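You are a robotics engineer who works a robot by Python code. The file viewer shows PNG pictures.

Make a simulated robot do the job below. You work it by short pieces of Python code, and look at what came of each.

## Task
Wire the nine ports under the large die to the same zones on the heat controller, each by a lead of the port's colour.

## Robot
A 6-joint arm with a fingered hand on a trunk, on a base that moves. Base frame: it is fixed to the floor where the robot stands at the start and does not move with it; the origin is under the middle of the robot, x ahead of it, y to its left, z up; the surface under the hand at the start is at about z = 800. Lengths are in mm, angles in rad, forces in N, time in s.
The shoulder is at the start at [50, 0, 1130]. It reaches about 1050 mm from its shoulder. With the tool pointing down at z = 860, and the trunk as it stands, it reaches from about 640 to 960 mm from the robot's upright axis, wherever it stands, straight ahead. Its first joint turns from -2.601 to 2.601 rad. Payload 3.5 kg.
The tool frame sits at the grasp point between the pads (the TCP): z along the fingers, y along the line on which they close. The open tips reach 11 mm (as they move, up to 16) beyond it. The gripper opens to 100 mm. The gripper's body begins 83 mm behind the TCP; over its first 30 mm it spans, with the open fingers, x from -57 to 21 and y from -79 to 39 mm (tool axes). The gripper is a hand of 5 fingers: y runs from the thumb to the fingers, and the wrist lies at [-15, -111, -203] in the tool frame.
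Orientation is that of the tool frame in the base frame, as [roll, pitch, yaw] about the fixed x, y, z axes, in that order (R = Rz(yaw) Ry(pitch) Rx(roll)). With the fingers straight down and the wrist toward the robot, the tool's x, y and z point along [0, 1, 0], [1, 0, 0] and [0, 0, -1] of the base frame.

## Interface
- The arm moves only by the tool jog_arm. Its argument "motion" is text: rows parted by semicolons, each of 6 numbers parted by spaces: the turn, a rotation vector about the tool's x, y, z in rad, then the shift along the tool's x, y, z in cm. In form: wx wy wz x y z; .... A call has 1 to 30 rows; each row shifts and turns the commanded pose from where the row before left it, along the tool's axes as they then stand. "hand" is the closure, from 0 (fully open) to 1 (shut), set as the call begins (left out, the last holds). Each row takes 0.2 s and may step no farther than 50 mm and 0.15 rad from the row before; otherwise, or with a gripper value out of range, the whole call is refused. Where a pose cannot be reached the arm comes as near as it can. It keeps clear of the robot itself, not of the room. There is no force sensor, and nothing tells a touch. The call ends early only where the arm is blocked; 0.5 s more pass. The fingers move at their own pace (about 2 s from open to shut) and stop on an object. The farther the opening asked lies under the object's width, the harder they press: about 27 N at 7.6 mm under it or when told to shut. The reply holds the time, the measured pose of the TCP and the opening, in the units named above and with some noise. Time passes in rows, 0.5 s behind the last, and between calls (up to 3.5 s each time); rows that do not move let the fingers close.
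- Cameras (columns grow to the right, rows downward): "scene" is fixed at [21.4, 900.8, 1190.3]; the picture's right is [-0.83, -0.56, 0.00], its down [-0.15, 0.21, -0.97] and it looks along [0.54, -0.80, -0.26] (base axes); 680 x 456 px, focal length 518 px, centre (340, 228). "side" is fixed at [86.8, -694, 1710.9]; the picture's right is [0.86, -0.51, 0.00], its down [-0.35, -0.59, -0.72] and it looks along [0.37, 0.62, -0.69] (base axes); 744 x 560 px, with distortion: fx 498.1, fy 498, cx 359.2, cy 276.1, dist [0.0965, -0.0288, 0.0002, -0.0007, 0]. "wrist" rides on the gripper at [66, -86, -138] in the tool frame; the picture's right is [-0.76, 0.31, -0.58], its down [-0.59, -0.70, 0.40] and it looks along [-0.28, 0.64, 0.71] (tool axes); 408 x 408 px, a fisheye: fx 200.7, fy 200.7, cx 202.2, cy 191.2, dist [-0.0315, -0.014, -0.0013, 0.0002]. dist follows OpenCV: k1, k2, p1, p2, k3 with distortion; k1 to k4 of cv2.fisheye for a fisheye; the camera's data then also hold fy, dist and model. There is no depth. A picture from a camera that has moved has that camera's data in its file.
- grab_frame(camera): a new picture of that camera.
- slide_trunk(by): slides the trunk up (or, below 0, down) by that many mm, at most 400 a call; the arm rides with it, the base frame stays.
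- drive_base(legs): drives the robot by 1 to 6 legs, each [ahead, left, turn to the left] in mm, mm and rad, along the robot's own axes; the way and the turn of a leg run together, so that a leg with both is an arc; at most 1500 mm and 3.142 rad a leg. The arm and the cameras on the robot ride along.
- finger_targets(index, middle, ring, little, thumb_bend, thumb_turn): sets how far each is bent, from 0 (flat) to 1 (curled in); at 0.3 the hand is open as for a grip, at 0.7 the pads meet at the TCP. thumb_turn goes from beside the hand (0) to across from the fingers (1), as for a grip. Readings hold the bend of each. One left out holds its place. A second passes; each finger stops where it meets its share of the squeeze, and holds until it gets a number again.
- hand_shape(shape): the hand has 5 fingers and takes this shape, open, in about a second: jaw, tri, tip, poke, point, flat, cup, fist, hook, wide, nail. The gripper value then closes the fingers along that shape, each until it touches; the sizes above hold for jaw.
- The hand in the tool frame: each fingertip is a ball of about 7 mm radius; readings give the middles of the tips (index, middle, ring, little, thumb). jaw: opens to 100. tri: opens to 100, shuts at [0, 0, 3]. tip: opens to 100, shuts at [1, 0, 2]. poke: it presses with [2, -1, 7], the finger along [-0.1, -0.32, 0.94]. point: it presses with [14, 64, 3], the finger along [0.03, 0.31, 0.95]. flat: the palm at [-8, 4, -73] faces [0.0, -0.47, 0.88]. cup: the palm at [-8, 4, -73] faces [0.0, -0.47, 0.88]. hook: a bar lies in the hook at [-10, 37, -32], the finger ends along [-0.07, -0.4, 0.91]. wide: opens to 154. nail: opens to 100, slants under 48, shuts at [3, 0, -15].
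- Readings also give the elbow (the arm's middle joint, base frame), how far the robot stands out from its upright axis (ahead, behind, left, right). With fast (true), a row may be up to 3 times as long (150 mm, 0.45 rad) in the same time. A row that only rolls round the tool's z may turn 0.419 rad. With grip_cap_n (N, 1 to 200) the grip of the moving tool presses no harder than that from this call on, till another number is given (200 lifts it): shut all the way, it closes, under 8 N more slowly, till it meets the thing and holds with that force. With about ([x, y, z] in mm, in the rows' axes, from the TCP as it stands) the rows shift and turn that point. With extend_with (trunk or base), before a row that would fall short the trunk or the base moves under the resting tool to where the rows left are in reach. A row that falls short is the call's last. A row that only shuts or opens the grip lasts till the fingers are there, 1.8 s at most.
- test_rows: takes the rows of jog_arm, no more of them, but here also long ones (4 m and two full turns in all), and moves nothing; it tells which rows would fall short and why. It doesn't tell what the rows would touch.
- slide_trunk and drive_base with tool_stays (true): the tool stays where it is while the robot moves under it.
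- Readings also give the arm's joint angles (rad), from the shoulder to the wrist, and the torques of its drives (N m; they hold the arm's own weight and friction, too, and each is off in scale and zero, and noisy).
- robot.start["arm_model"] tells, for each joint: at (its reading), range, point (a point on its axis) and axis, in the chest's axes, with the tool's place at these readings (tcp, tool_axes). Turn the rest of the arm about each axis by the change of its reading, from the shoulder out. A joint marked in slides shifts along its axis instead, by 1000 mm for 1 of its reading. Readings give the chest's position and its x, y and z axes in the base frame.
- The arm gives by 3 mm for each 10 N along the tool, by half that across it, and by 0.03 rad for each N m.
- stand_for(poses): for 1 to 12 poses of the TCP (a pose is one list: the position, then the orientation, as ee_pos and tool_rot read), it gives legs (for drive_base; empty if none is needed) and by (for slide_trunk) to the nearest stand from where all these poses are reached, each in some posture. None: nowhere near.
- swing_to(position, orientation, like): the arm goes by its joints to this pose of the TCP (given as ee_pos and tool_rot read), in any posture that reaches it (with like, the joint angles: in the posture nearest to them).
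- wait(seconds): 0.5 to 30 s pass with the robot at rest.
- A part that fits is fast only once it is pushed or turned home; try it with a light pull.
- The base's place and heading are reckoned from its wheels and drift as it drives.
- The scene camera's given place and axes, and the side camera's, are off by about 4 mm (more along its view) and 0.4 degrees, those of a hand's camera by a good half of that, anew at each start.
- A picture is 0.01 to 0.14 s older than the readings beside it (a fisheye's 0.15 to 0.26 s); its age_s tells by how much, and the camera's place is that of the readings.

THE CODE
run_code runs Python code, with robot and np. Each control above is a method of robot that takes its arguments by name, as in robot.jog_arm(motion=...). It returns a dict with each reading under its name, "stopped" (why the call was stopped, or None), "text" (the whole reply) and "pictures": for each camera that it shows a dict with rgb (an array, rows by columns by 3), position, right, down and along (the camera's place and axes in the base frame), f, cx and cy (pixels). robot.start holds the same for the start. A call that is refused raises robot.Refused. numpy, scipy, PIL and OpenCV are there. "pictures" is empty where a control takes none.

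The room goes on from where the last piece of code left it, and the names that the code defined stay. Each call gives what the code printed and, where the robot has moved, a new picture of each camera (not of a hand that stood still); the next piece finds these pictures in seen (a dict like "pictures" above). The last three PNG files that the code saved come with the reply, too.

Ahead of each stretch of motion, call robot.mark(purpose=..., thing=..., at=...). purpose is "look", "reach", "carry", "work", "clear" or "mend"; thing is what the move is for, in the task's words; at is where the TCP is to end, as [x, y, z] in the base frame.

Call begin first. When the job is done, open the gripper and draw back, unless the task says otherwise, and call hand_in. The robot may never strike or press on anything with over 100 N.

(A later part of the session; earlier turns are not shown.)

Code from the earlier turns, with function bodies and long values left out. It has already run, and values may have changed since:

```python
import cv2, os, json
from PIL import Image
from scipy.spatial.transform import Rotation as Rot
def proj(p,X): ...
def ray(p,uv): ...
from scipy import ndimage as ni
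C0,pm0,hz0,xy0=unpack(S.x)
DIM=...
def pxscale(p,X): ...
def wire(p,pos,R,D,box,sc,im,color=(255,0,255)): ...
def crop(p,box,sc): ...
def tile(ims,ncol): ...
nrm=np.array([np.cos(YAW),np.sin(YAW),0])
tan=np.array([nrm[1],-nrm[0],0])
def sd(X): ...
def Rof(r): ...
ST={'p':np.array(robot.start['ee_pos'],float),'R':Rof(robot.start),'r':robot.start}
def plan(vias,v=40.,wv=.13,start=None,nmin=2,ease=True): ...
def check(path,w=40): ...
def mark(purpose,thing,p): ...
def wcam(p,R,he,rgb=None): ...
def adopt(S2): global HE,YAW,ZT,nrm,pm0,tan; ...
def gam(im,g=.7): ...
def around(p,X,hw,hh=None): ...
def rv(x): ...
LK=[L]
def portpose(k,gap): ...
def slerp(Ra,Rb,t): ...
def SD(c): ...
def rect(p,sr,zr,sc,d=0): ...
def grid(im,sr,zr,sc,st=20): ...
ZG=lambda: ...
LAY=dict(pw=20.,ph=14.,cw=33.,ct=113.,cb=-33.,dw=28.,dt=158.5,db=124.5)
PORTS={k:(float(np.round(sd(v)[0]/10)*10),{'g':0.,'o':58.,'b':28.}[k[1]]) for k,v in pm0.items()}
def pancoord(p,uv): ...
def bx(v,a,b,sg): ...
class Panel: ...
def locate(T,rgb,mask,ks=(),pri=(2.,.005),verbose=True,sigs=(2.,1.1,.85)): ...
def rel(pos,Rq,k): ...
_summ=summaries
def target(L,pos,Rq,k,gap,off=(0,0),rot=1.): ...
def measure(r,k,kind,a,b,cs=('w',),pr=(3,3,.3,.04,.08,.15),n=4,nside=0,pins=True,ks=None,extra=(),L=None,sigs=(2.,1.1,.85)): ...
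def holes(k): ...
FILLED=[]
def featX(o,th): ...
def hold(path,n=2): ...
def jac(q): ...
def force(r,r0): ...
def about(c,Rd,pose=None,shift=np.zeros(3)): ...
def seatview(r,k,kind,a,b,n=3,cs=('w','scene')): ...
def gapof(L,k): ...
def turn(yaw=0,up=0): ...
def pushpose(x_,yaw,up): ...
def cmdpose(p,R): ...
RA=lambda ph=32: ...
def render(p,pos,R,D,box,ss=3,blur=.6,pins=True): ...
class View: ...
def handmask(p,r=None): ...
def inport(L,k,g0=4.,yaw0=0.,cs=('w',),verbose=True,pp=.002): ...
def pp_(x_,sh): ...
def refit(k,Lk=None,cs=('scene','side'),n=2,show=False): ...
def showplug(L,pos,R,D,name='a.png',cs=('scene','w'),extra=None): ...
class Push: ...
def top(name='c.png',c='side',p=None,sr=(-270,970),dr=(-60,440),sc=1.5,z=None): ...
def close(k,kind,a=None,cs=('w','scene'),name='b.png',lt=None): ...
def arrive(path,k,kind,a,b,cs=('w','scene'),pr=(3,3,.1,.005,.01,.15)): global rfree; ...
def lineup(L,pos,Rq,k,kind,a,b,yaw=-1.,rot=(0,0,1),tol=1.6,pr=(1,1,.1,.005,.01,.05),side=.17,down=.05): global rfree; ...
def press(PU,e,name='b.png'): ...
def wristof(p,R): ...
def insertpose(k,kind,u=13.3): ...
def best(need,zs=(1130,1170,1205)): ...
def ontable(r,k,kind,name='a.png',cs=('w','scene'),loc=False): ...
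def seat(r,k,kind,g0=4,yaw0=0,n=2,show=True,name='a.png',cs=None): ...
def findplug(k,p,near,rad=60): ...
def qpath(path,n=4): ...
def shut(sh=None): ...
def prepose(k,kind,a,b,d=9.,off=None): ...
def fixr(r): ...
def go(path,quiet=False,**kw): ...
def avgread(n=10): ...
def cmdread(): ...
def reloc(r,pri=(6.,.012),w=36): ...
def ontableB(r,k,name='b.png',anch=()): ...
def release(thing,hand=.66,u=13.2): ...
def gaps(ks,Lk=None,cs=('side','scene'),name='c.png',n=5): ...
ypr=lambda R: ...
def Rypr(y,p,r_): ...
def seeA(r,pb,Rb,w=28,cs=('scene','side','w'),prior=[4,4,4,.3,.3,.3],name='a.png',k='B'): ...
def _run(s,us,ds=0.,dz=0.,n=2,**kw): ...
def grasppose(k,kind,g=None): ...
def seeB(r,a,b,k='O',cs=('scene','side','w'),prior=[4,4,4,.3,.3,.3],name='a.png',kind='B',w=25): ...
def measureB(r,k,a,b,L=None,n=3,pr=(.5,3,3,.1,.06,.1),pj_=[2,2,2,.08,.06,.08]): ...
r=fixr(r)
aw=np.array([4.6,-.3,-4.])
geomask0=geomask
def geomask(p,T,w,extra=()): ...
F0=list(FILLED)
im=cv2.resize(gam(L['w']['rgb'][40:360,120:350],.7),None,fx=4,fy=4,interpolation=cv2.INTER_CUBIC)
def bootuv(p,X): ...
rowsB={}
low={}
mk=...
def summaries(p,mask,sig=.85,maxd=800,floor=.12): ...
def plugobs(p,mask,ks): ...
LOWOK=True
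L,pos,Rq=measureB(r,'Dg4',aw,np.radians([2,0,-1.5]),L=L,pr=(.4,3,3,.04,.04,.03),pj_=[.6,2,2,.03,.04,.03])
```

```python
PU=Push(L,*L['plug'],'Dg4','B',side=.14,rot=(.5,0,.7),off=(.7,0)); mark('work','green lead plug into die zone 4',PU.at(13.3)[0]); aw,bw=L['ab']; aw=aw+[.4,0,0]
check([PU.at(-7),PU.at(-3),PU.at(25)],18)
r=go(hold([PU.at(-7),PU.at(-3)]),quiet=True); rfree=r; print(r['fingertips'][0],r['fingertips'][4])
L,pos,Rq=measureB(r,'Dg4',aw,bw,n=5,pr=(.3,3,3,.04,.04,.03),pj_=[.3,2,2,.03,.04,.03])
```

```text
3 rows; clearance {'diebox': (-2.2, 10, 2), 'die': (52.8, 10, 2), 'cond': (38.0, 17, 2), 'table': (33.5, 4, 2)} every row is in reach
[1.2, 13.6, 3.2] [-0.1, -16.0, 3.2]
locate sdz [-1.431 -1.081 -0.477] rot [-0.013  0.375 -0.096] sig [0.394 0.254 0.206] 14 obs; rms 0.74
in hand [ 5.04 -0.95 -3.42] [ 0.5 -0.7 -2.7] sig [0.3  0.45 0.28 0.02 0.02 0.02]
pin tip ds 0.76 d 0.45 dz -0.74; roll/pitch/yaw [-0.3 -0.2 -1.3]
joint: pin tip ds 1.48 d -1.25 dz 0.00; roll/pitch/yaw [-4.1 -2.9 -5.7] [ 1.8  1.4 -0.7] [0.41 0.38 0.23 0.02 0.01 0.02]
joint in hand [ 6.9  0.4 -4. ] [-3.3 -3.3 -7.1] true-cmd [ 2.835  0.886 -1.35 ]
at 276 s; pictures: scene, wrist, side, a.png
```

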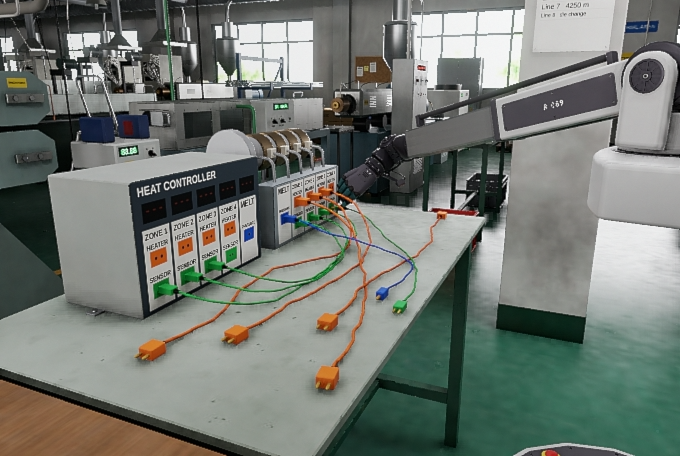

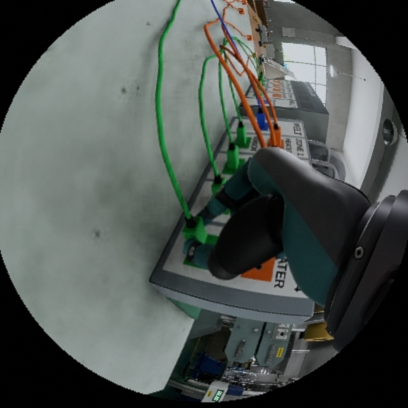

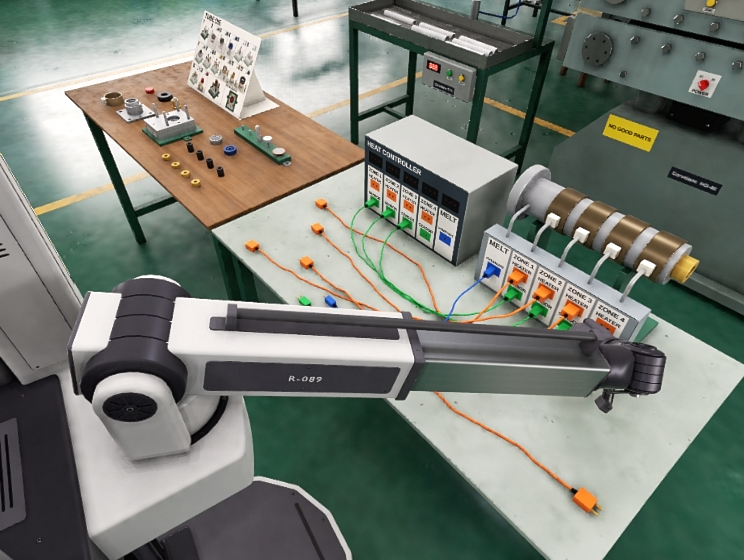

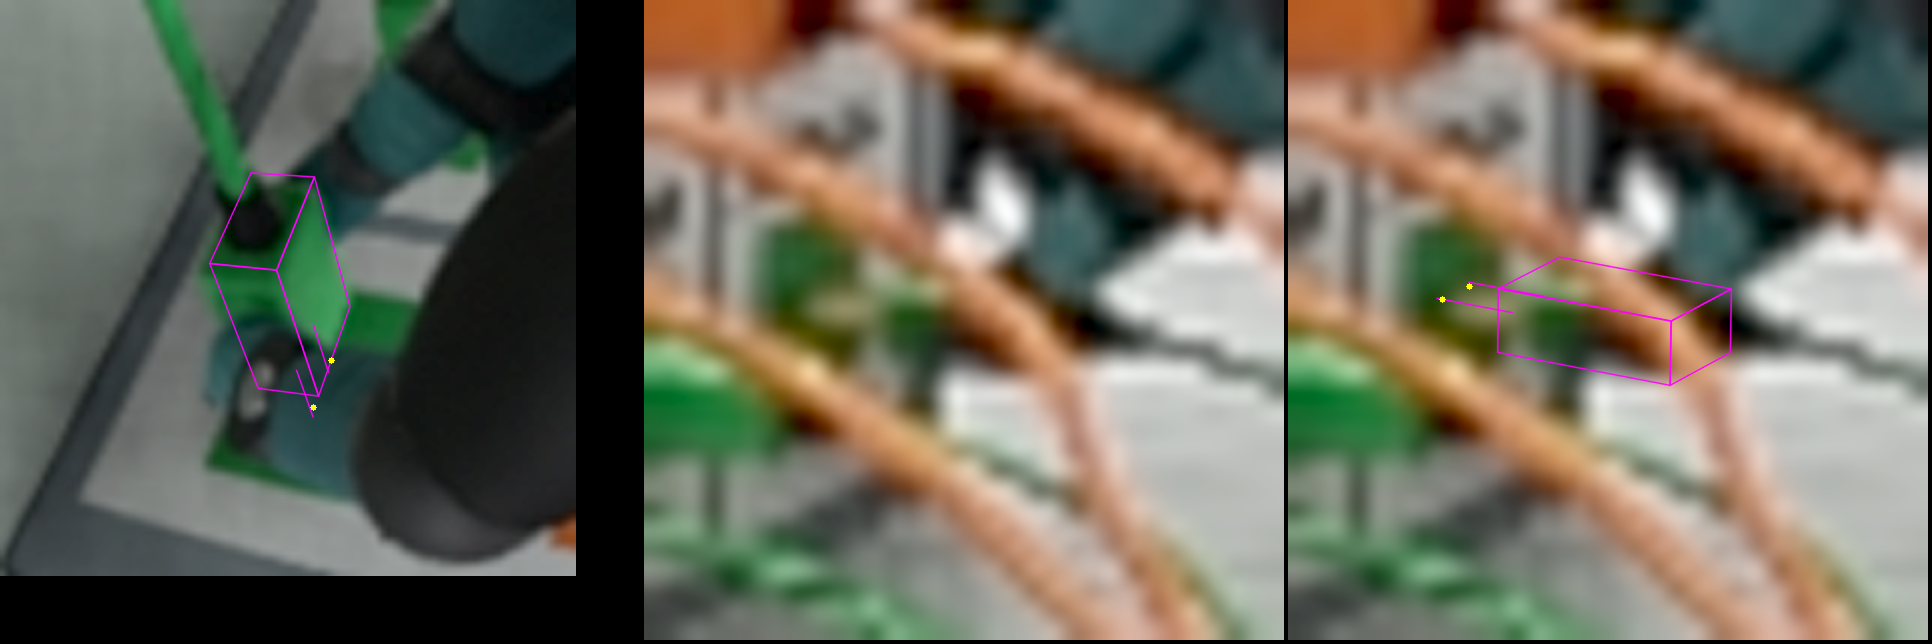

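```python
PU.adj=np.array([0,0,.6])-tan*.1
r=PU.run([-1.5,1.5,4.5,7]); L,x=seat(r,'Dg4','B',8,0,cs=('w',))
```

```text
u 7 F [-0.7  3.5 -0.1] tips [1.2, 13.6, 3.2] [-0.1, -14.8, 2.4]
locate sdz [-0.997 -0.852 -0.567] rot [-0.005  0.326 -0.106] sig [0.352 0.258 0.179] 14 obs; rms 1.1
gap 6.08 yaw 0.8 pitch 0.0 ds -0.01 rms 0.4
in hand [ 4.7 -0.3 -4. ] [ 0.8 -0.4 -0.6] true-cmd [ 1.   0.1 -0.3] tool sdz [ 0.1 25.6  4. ]
at 278 s; pictures: scene, wrist, side, a.png
```

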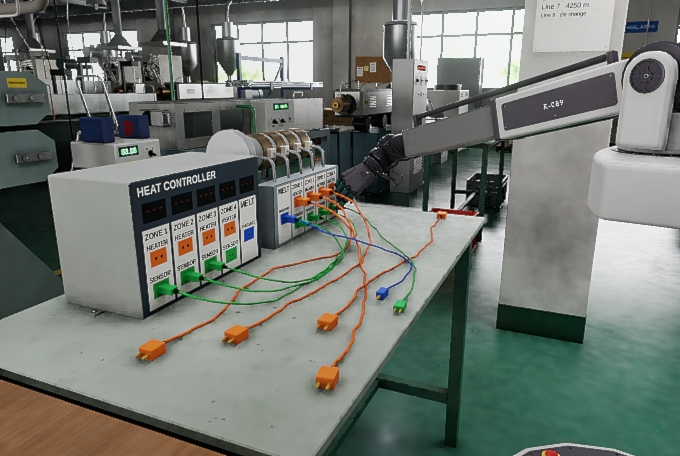

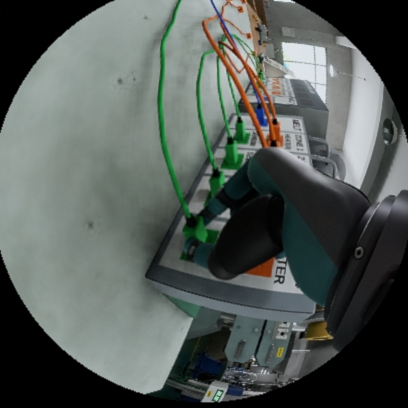

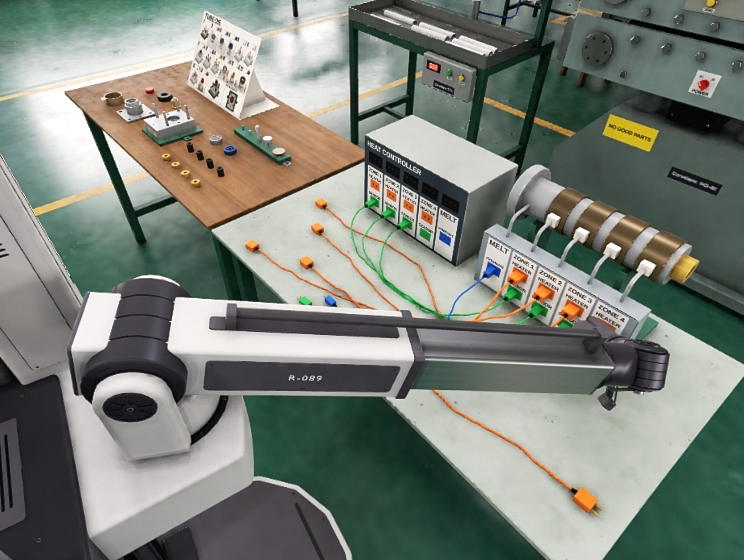

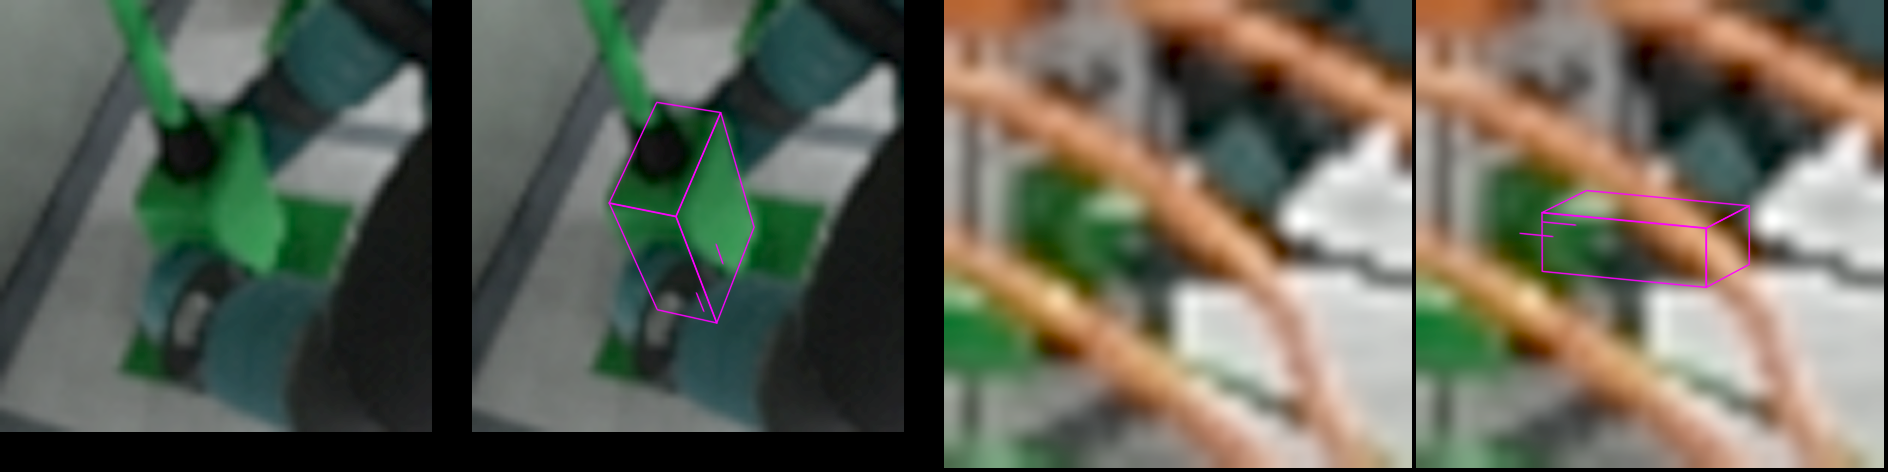

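```python
r=go(hold([PU.at(10),PU.at(13),PU.at(16,.3),PU.at(19,.6),PU.at(21.8,.7)]),quiet=True); print(force(r,rfree),r['fingertips'][0],r['fingertips'][4]); L,x=seat(r,'Dg4','B',.5,0,cs=('w',),name='b.png')
if x[0]<1.4:
    PU.adj=PU.adj+tan*.4; r=PU.run([17.5,13.5,9.7]); L,x=seat(r,'Dg4','B',.5,0,cs=('w',))
refit('OdR',n=3); top(c='scene');
```

```text
[ 2.8 16.9 -2.8] [1.2, 14.1, 4.0] [2.5, -13.3, 2.4]
locate sdz [-3.23  -2.178 -0.967] rot [0.049 0.342 0.08 ] sig [0.325 0.258 0.171] 18 obs; rms 1.03
gap 0.56 yaw -1.4 pitch 0.0 ds -0.04 rms 0.38
in hand [ 1.   1.7 -4.1] [ 0.6 -0.8 -3.2] true-cmd [-4.8  1.   0.5] tool sdz [ 1.1 16.3  4.1]
u 9.7 F [-2.5 -4.3 -4.4] tips [0.9, 13.9, 2.8] [0.0, -13.1, 2.1]
locate sdz [-1.986 -1.03  -0.795] rot [0.063 0.334 0.197] sig [0.515 0.398 0.167] 14 obs; rms 1.06
gap 1.80 yaw -0.5 pitch 0.0 ds 0.00 rms 0.37
in hand [ 2.1  0.5 -2.5] [ 0.7 -0.3 -1.9] true-cmd [ 5.   1.4 -1.6] tool sdz [ 0.3 18.7  2.6]
OdR moved [ 0. -0.] 0.0 now [882.  300.  808.8] -88.7
at 280 s; pictures: scene, wrist, side, b.png, a.png, c.png
```

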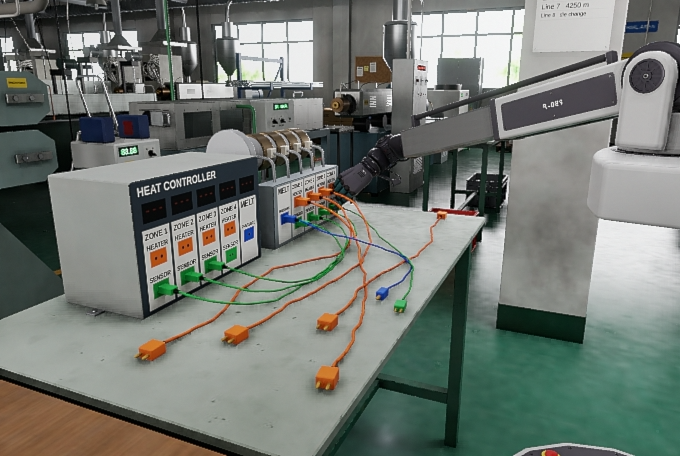

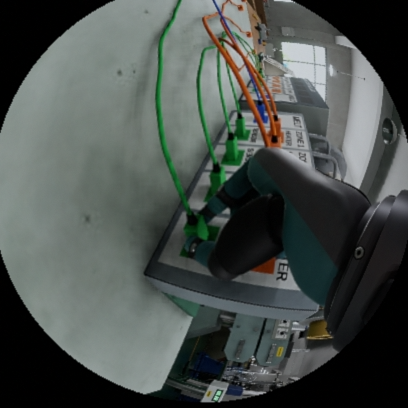

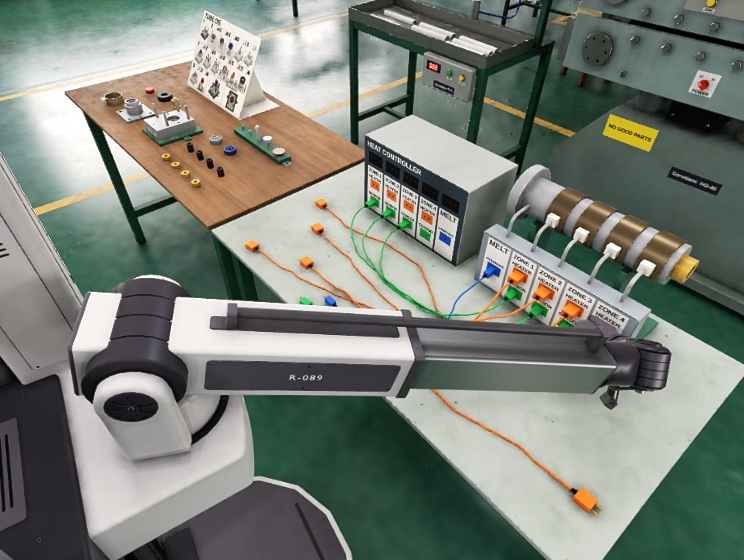

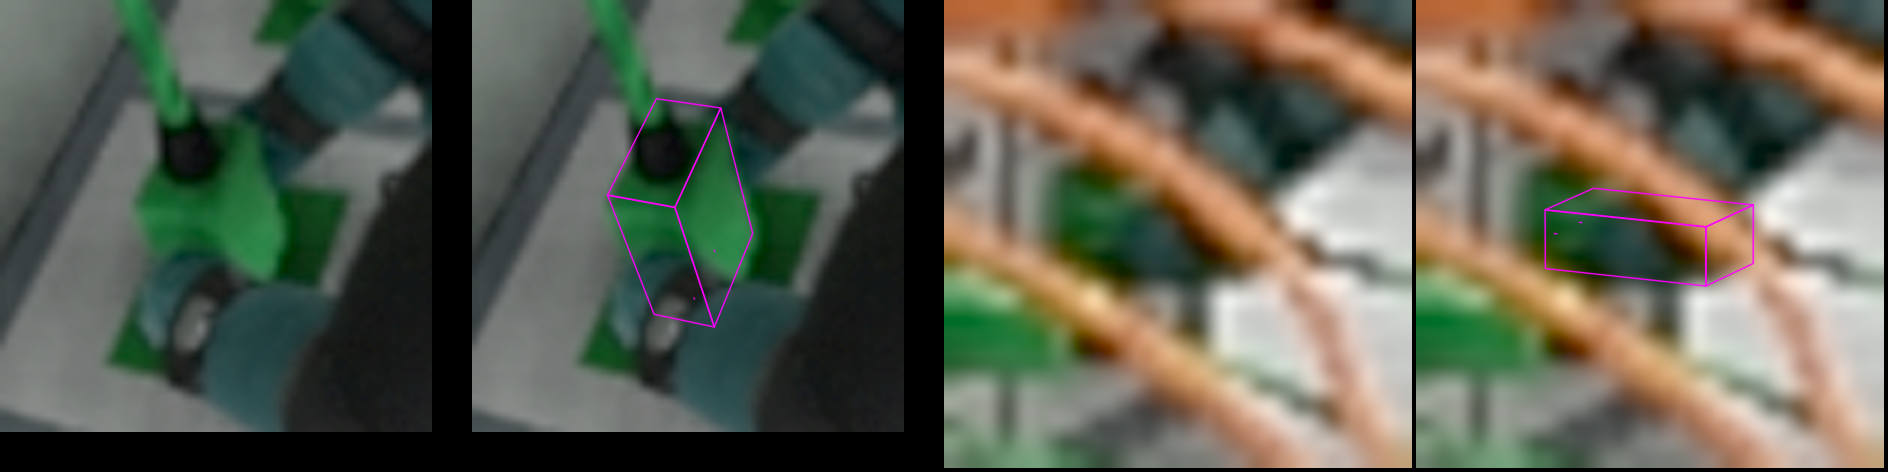

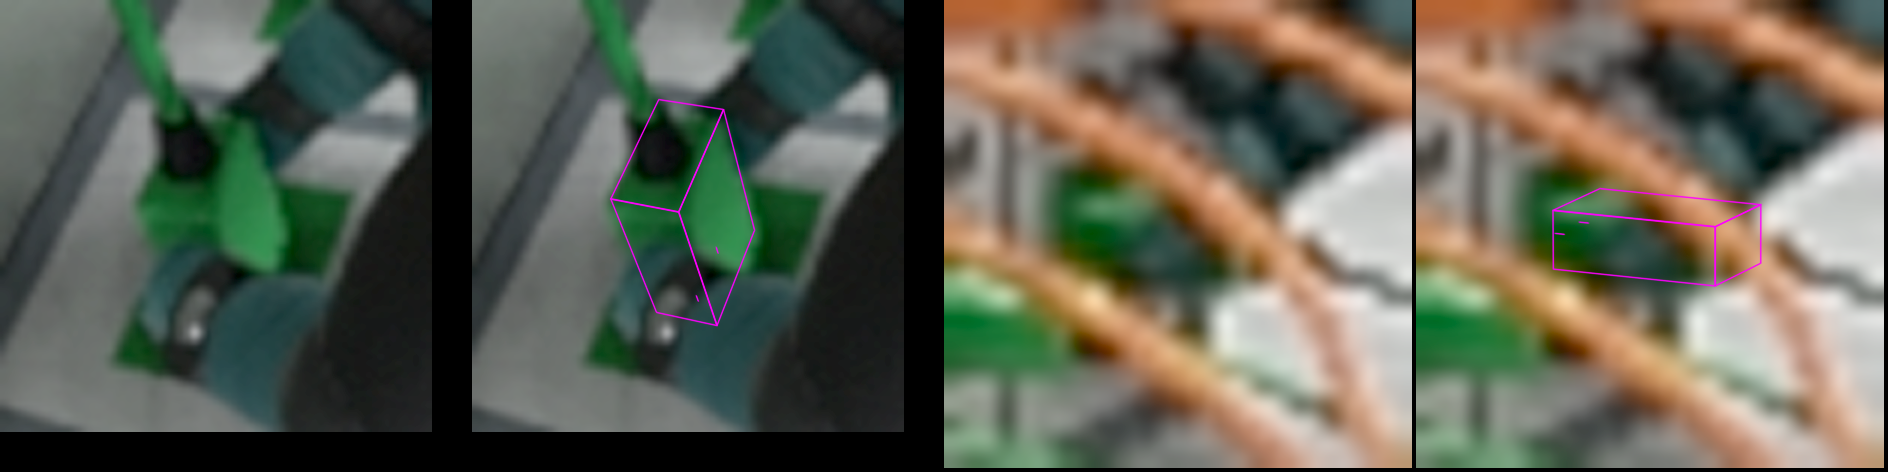

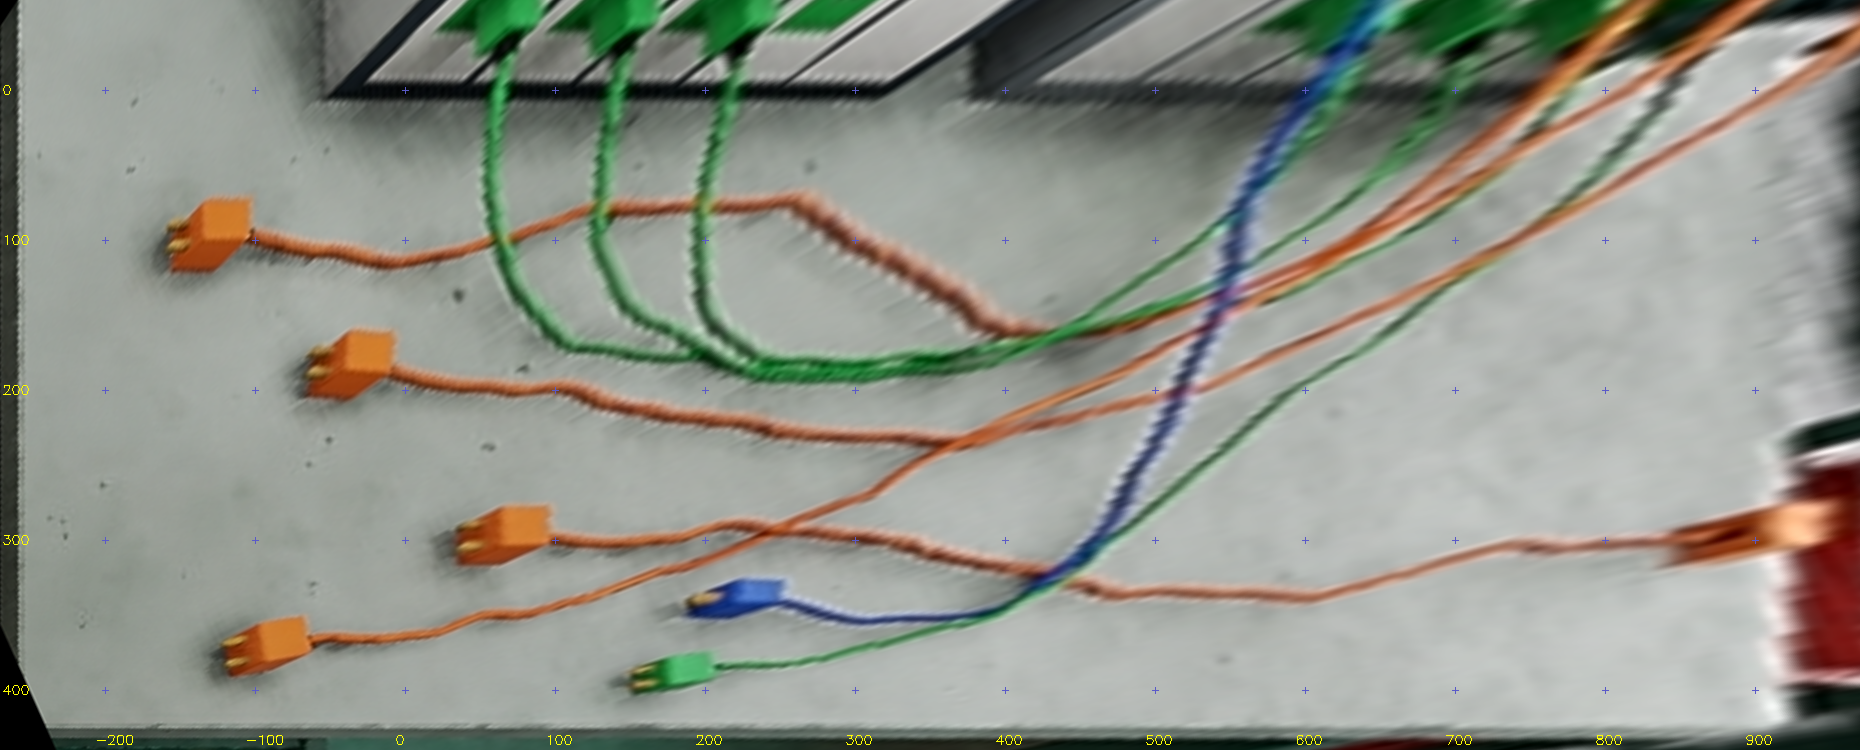

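```python
COFF=np.array([.3,1.4,-.1])
k='OdR'; gp,gR=cmdpose(*grasppose(k,'B')); st=PU.at(13.); c0=sd(st[0]); c1=sd(gp)
vias=[(SD(c0+[5,24,22]),st[1]),(SD([805,175,875]),slerp(st[1],gR,.55)),(gp+[0,0,28],gR),(gp,gR)]
path=plan(vias,start=st); print([int(np.linalg.norm(wristof(*t_)-[62,-200,1206])) for t_ in path])
r=release('green lead plug in die zone 4',.64,13.)
ok=check(path,43)
if ok:
    mark('reach','orange lead plug for die zone 4',gp); r=go(hold(path),quiet=True,hand=.59); print(r['width'],r['fingertips'][0],r['fingertips'][4]); L,aw,bw,bs=ontableB(r,k)
    gaps(['Dg1','Dg2','Dg3','Dg4','Do1','Do2','Do3','Db0'],cs=('side',))
    if abs(aw[0]-5)<2.5 and abs(aw[1])<3 and abs(aw[2]+4)<2:
        r=shut(); L,aw,bw,bs=ontableB(r,k)
```

```text
[775, 745, 713, 688, 665, 645, 626, 608, 590, 573, 559, 548, 539, 536, 544, 549]
16 rows; clearance {'diebox': (22.8, 10, 0), 'cond': (52.2, 10, 0), 'table': (3.2, 4, 15)} every row is in reach
34.3 [0.3, 26.7, 3.6] [-0.3, -28.3, 3.5]
locate sdz [-0.424 -0.348  0.252] rot [-0.04  -0.002  0.03 ] sig [0.816 0.666 0.762] 14 obs; rms 0.87
side [ 3.8 -0.5 -4.6] [ 0.   0.  -0.7] moved [0.3 0.2] | wrist [ 3.8 -0.9 -2.9] [ 0.   0.  -0.6] true-cmd [ 0.9  0.5 -0.1]
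Dg1 gap 1.94 yaw -0.4 pitch 0.0 ds -0.10 rms 0.56
Dg2 gap 2.08 yaw 0.8 pitch 0.0 ds -0.16 rms 0.58
Dg3 gap 1.86 yaw 0.3 pitch -0.0 ds -0.05 rms 1.12
Dg4 gap 2.64 yaw 0.0 pitch 0.0 ds -0.00 rms 0.56
Do1 gap 1.18 yaw 1.0 pitch -0.0 ds -0.05 rms 0.72
Do2 gap 1.42 yaw 0.9 pitch -0.0 ds -0.10 rms 0.73
Do3 gap 1.29 yaw 0.9 pitch 0.0 ds -0.25 rms 0.69
Db0 gap 1.54 yaw 1.8 pitch -0.0 ds -0.13 rms 0.59
closed w 20.3 [0.6, 14.4, 2.4] [0.3, -18.9, 1.8]
locate sdz [-0.446 -0.465  0.133] rot [-0.05  -0.014  0.019] sig [0.816 0.664 0.76 ] 14 obs; rms 0.84
side [ 3.7 -2.6 -4.5] [-0.   0.1  0.4] moved [ 0.2 -1.8] | wrist [ 3.7 -4.  -2.6] [-0.   0.   0.6] true-cmd [ 1.   0.5 -0.2]
at 299 s; pictures: scene, wrist, side, c.png, b.png
```

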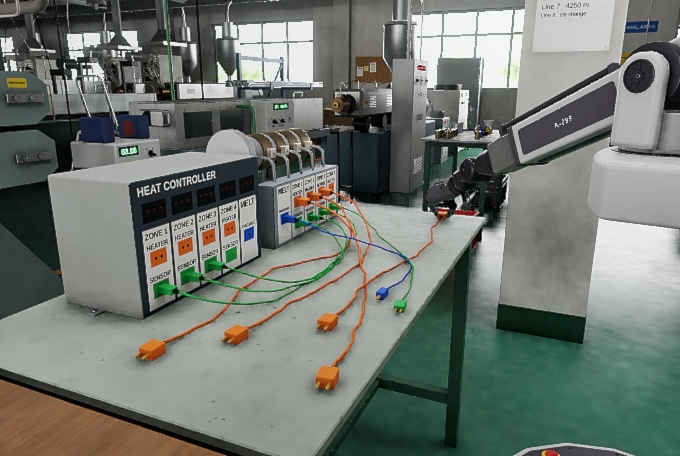

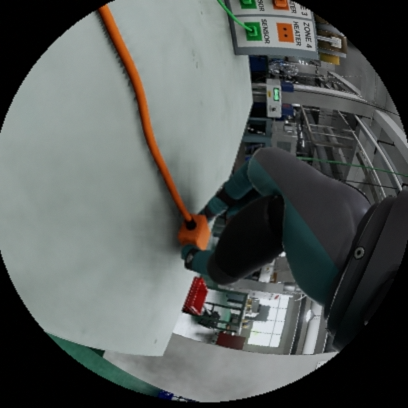

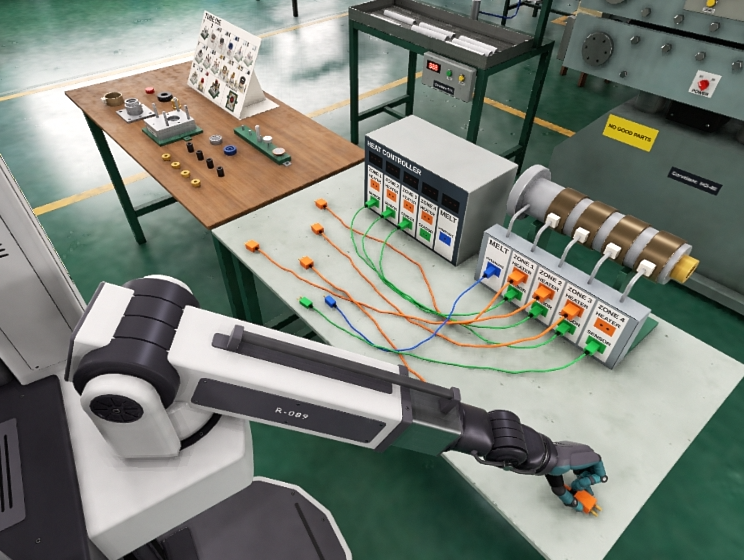

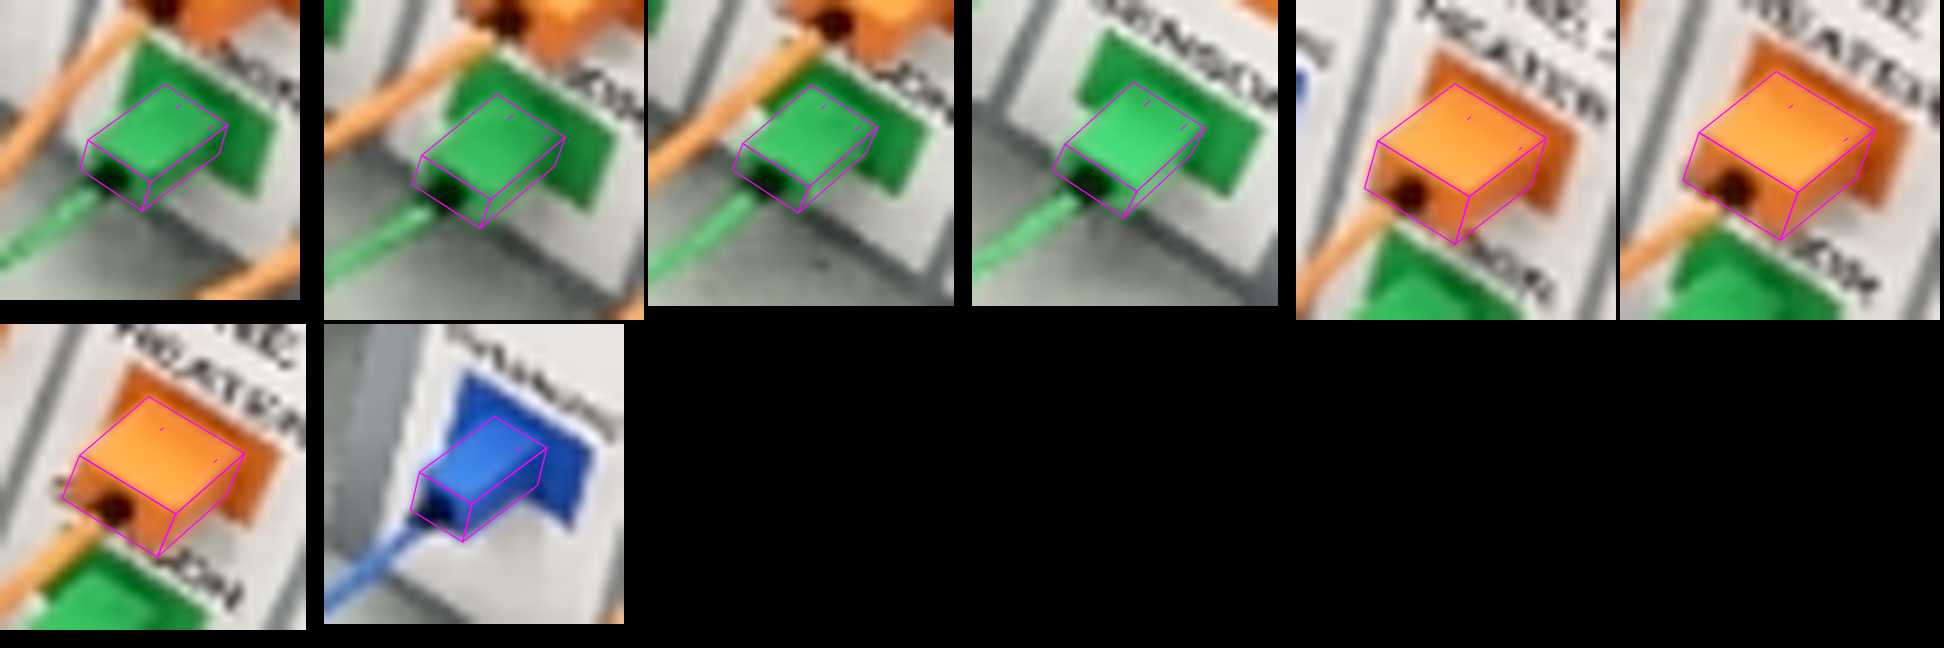

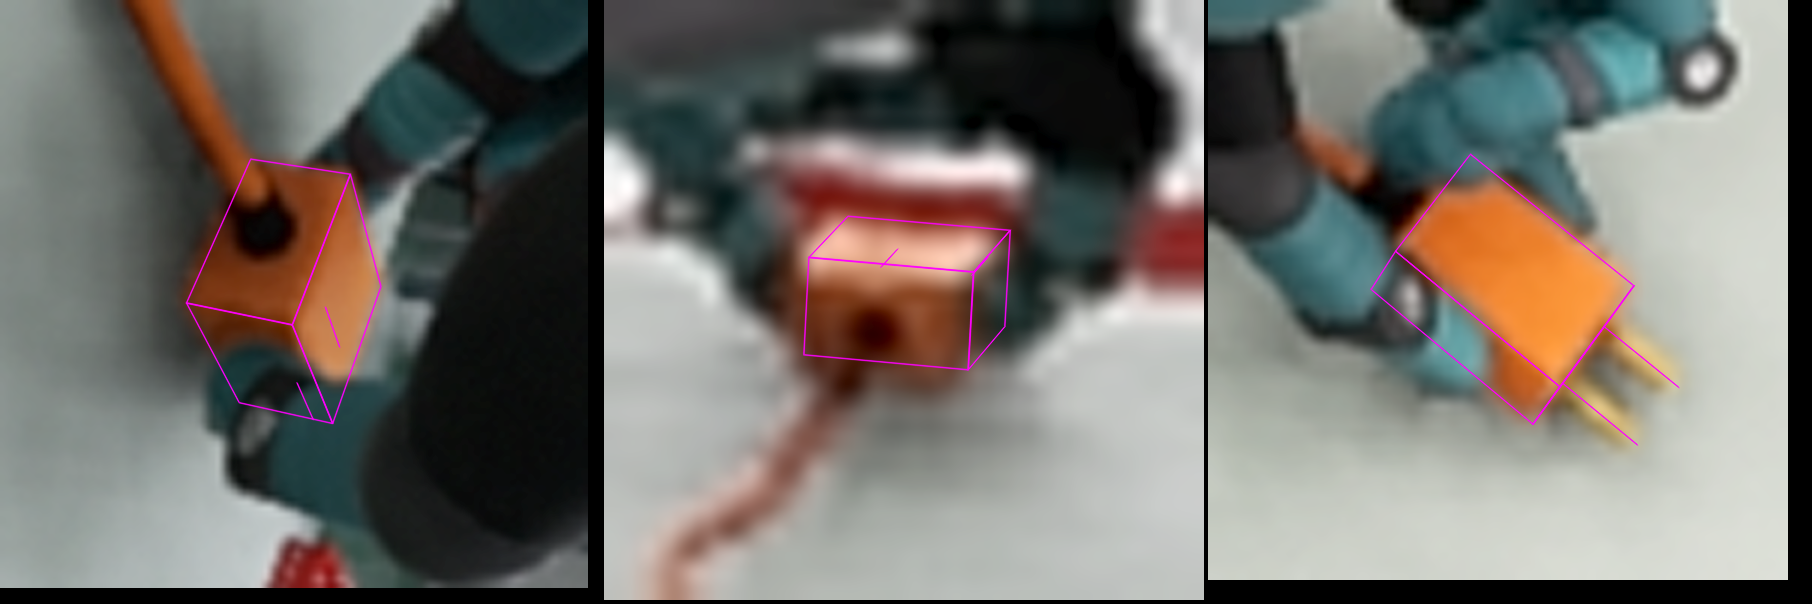

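```python
aw=np.array([3.8,-2.5,-3.2]); bw=np.radians([-1.5,-2,0])
pe,Re=prepose('Do4','B',aw,bw,d=7,off=np.array([2.3,1.2,-1.7]))
print(sd(ST['p']),sd(pe),sd(pe-nrm*20))
p0,R0=ST['p'],ST['R']
print(Rot.from_matrix(Re@R0.T).magnitude())
```

```text
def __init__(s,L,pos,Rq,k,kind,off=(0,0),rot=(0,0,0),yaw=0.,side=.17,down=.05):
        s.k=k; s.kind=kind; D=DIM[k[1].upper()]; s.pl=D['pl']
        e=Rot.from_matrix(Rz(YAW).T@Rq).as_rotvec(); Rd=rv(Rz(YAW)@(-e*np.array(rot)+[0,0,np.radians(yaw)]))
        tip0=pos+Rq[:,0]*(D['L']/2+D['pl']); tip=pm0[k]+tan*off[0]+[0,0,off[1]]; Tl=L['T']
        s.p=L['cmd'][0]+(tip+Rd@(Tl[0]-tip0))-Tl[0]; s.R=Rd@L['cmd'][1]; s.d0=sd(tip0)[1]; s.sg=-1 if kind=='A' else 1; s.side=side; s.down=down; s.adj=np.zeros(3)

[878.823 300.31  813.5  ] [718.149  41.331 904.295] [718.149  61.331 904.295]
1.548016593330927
at 299 s; pictures: none, as the robot has not moved
```

```python
v1=(p0+[0,0,25]+nrm*2,R0); v2=(SD([780,190,890]),slerp(R0,Re,.6)); v3=(pe-nrm*22,Re)
path=plan([v1,v2,v3,(pe,Re)])
ok=check(path,w=10)
if ok:
    mark('carry','orange lead to die zone 4 port',pe)
    r=go(hold(path)); rfree=r
    L,pj,Rj=measureB(r,'Do4',aw,bw,pr=(1,3,3,.1,.06,.1))
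```

```text
16 rows; clearance {'diebox': (27.9, 10, 15), 'cond': (42.7, 10, 15), 'table': (22.1, 4, 0)} every row is in reach
t 302.4 stopped None ee [np.float64(849.5), np.float64(-349.8), np.float64(904.9)] w 17.7 q [0.391, 1.386, 0.0, 0.279, 0.951, -1.361, -2.569] chest [11.3, -202.5, 1206.1]
  tips [[0.6, 14.4, 2.4], [-8.2, -15.4, -49.2], [-22.8, -18.5, -54.8], [-31.7, -17.4, -61.6], [0.3, -18.9, 1.8]] bend [0.65, 1.0, 1.0, 1.0, 0.59, 1.0] tau [0.08, 19.24, 1.0, -4.19, 1.24, -0.23, 0.22]
  meas-cmd [-1.2  1.1  0.6] rot deg [ 0.07  0.23 -0.02]
locate sdz [-0.136 -1.438 -1.658] rot [ 0.144  0.22  -0.031] sig [0.355 0.189 0.195] 21 obs; rms 1.22
in hand [ 3.3  -3.35 -2.91] [-2.2 -2.3  0.1] sig [0.5  0.35 0.24 0.01 0.01 0.01]
pin tip ds 0.20 d 9.54 dz 0.83; roll/pitch/yaw [-0.4  0.1  0. ]
joint: pin tip ds 0.21 d 9.64 dz 0.88; roll/pitch/yaw [-0.5 -0.1 -0. ] [-0.1  0.  -0. ] [0.44 0.31 0.21 0.01 0.01 0.01]
joint in hand [ 3.2 -3.3 -3. ] [-2.3 -2.5  0. ] true-cmd [ 0.201  1.46  -1.054]
at 302 s; pictures: scene, wrist, side, a.png
```

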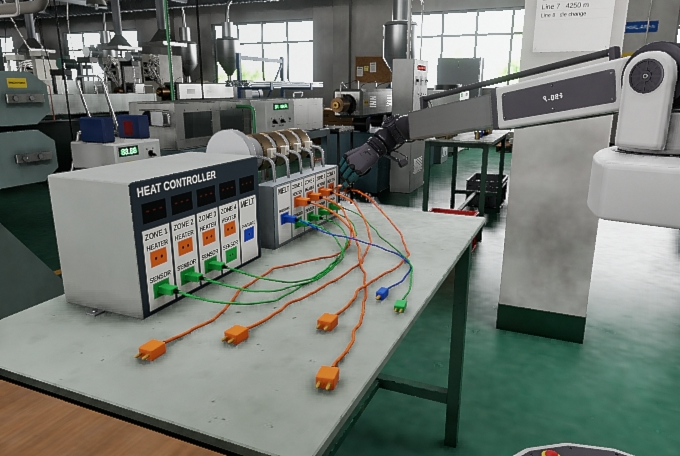

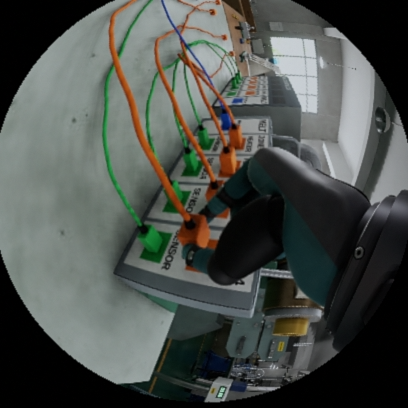

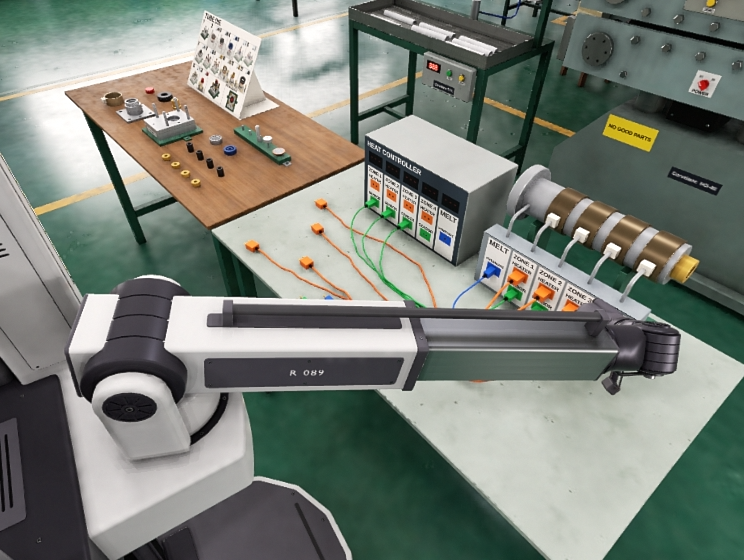

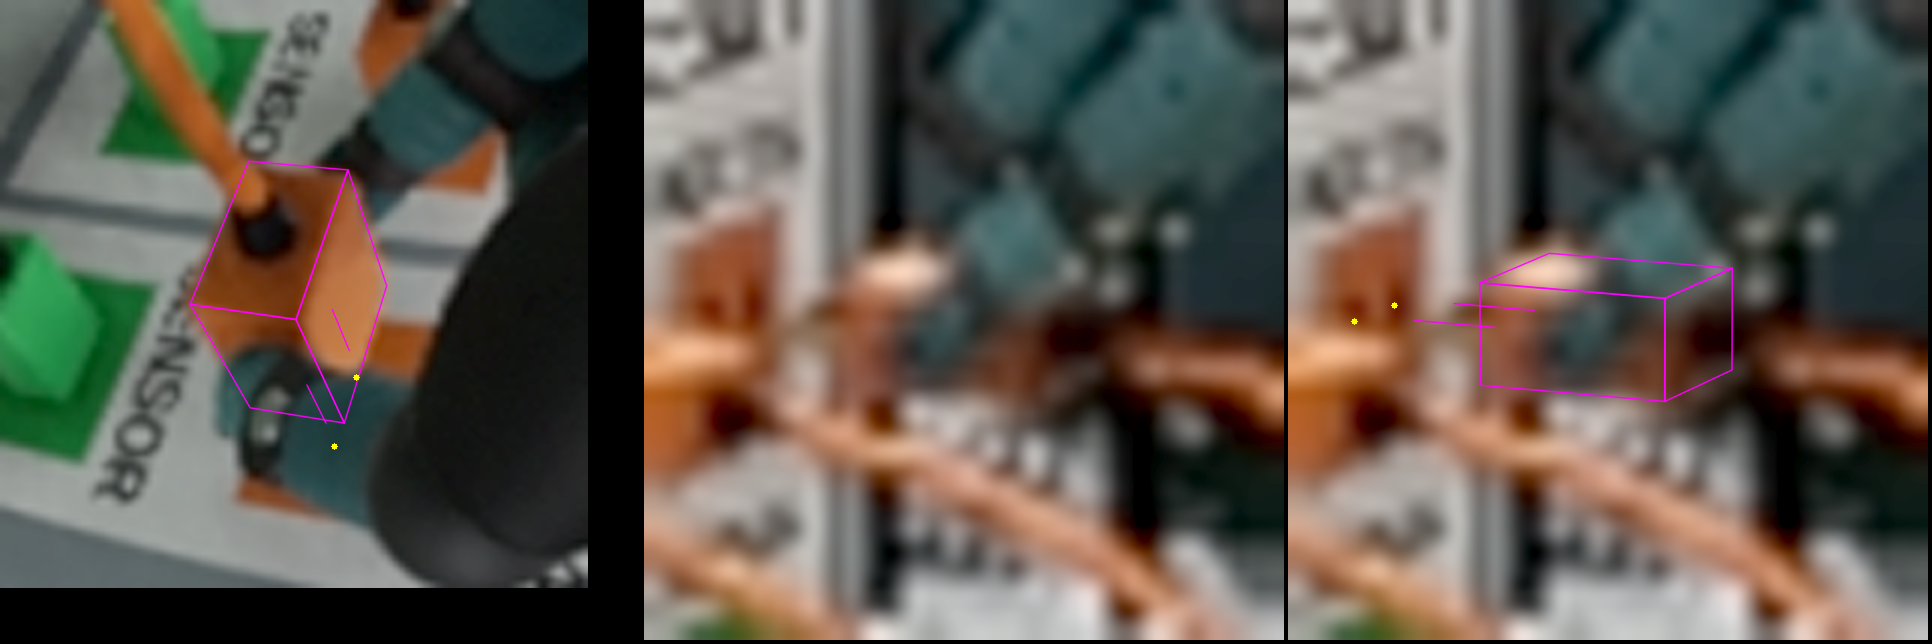

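```python
print('Dg4:',end=' '); x4,(p4,R4)=inport(L,'Dg4',0.5,0,cs=('w',))
PU=Push(L,*L['plug'],'Do4','B',side=.14,rot=(.6,.7,.5),off=(.2,.6))
mark('work','press orange plug into die zone 4 port',PU.at(24.5)[0])
r=PU.run([-5.5,-2,1,4,7.5])
L,pj,Rj=measureB(r,'Do4',*L['ab'],pr=(1,2,2,.1,.06,.1),n=2)
print('Dg4:',end=' '); x4,(p4,R4)=inport(L,'Dg4',0.5,0,cs=('w',))
bb=around(L['w'],p4,36); im=gam(crop(L['w'],bb,9),.7); im2=im.copy(); wire(L['w'],p4,R4,dict(DIM['G'],pl=max(x4[0],.1)),bb,9,im2); Image.fromarray(tile([im,im2],2)).save('b.png')
```

```text
Dg4: gap 0.12 yaw 1.4 pitch 0.1 ds -0.20 rms 0.34
u 7.5 F [ 1.4  4.5 -0.2] tips [0.6, 14.4, 2.4] [0.3, -18.9, 1.8]
locate sdz [-2.303 -0.522 -1.15 ] rot [ 0.183  0.07  -0.036] sig [0.424 0.235 0.374] 20 obs; rms 1.21
in hand [ 3.89 -2.72 -3.03] [-2.6 -5.1  1.8] sig [0.49 0.36 0.24 0.01 0.01 0.01]
pin tip ds 0.32 d -6.90 dz 1.38; roll/pitch/yaw [-0.8 -2.9  1.7]
joint: pin tip ds 0.32 d -6.90 dz 1.38; roll/pitch/yaw [-0.8 -2.9  1.7] [0. 0. 0.] [0.47 0.34 0.25 0.01 0.01 0.01]
joint in hand [ 3.9 -2.7 -3. ] [-2.6 -5.1  1.8] true-cmd [-0.762  0.361 -1.358]
Dg4: gap 0.76 yaw 1.8 pitch 0.1 ds -0.16 rms 0.33
at 304 s; pictures: scene, wrist, side, a.png, b.png
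```

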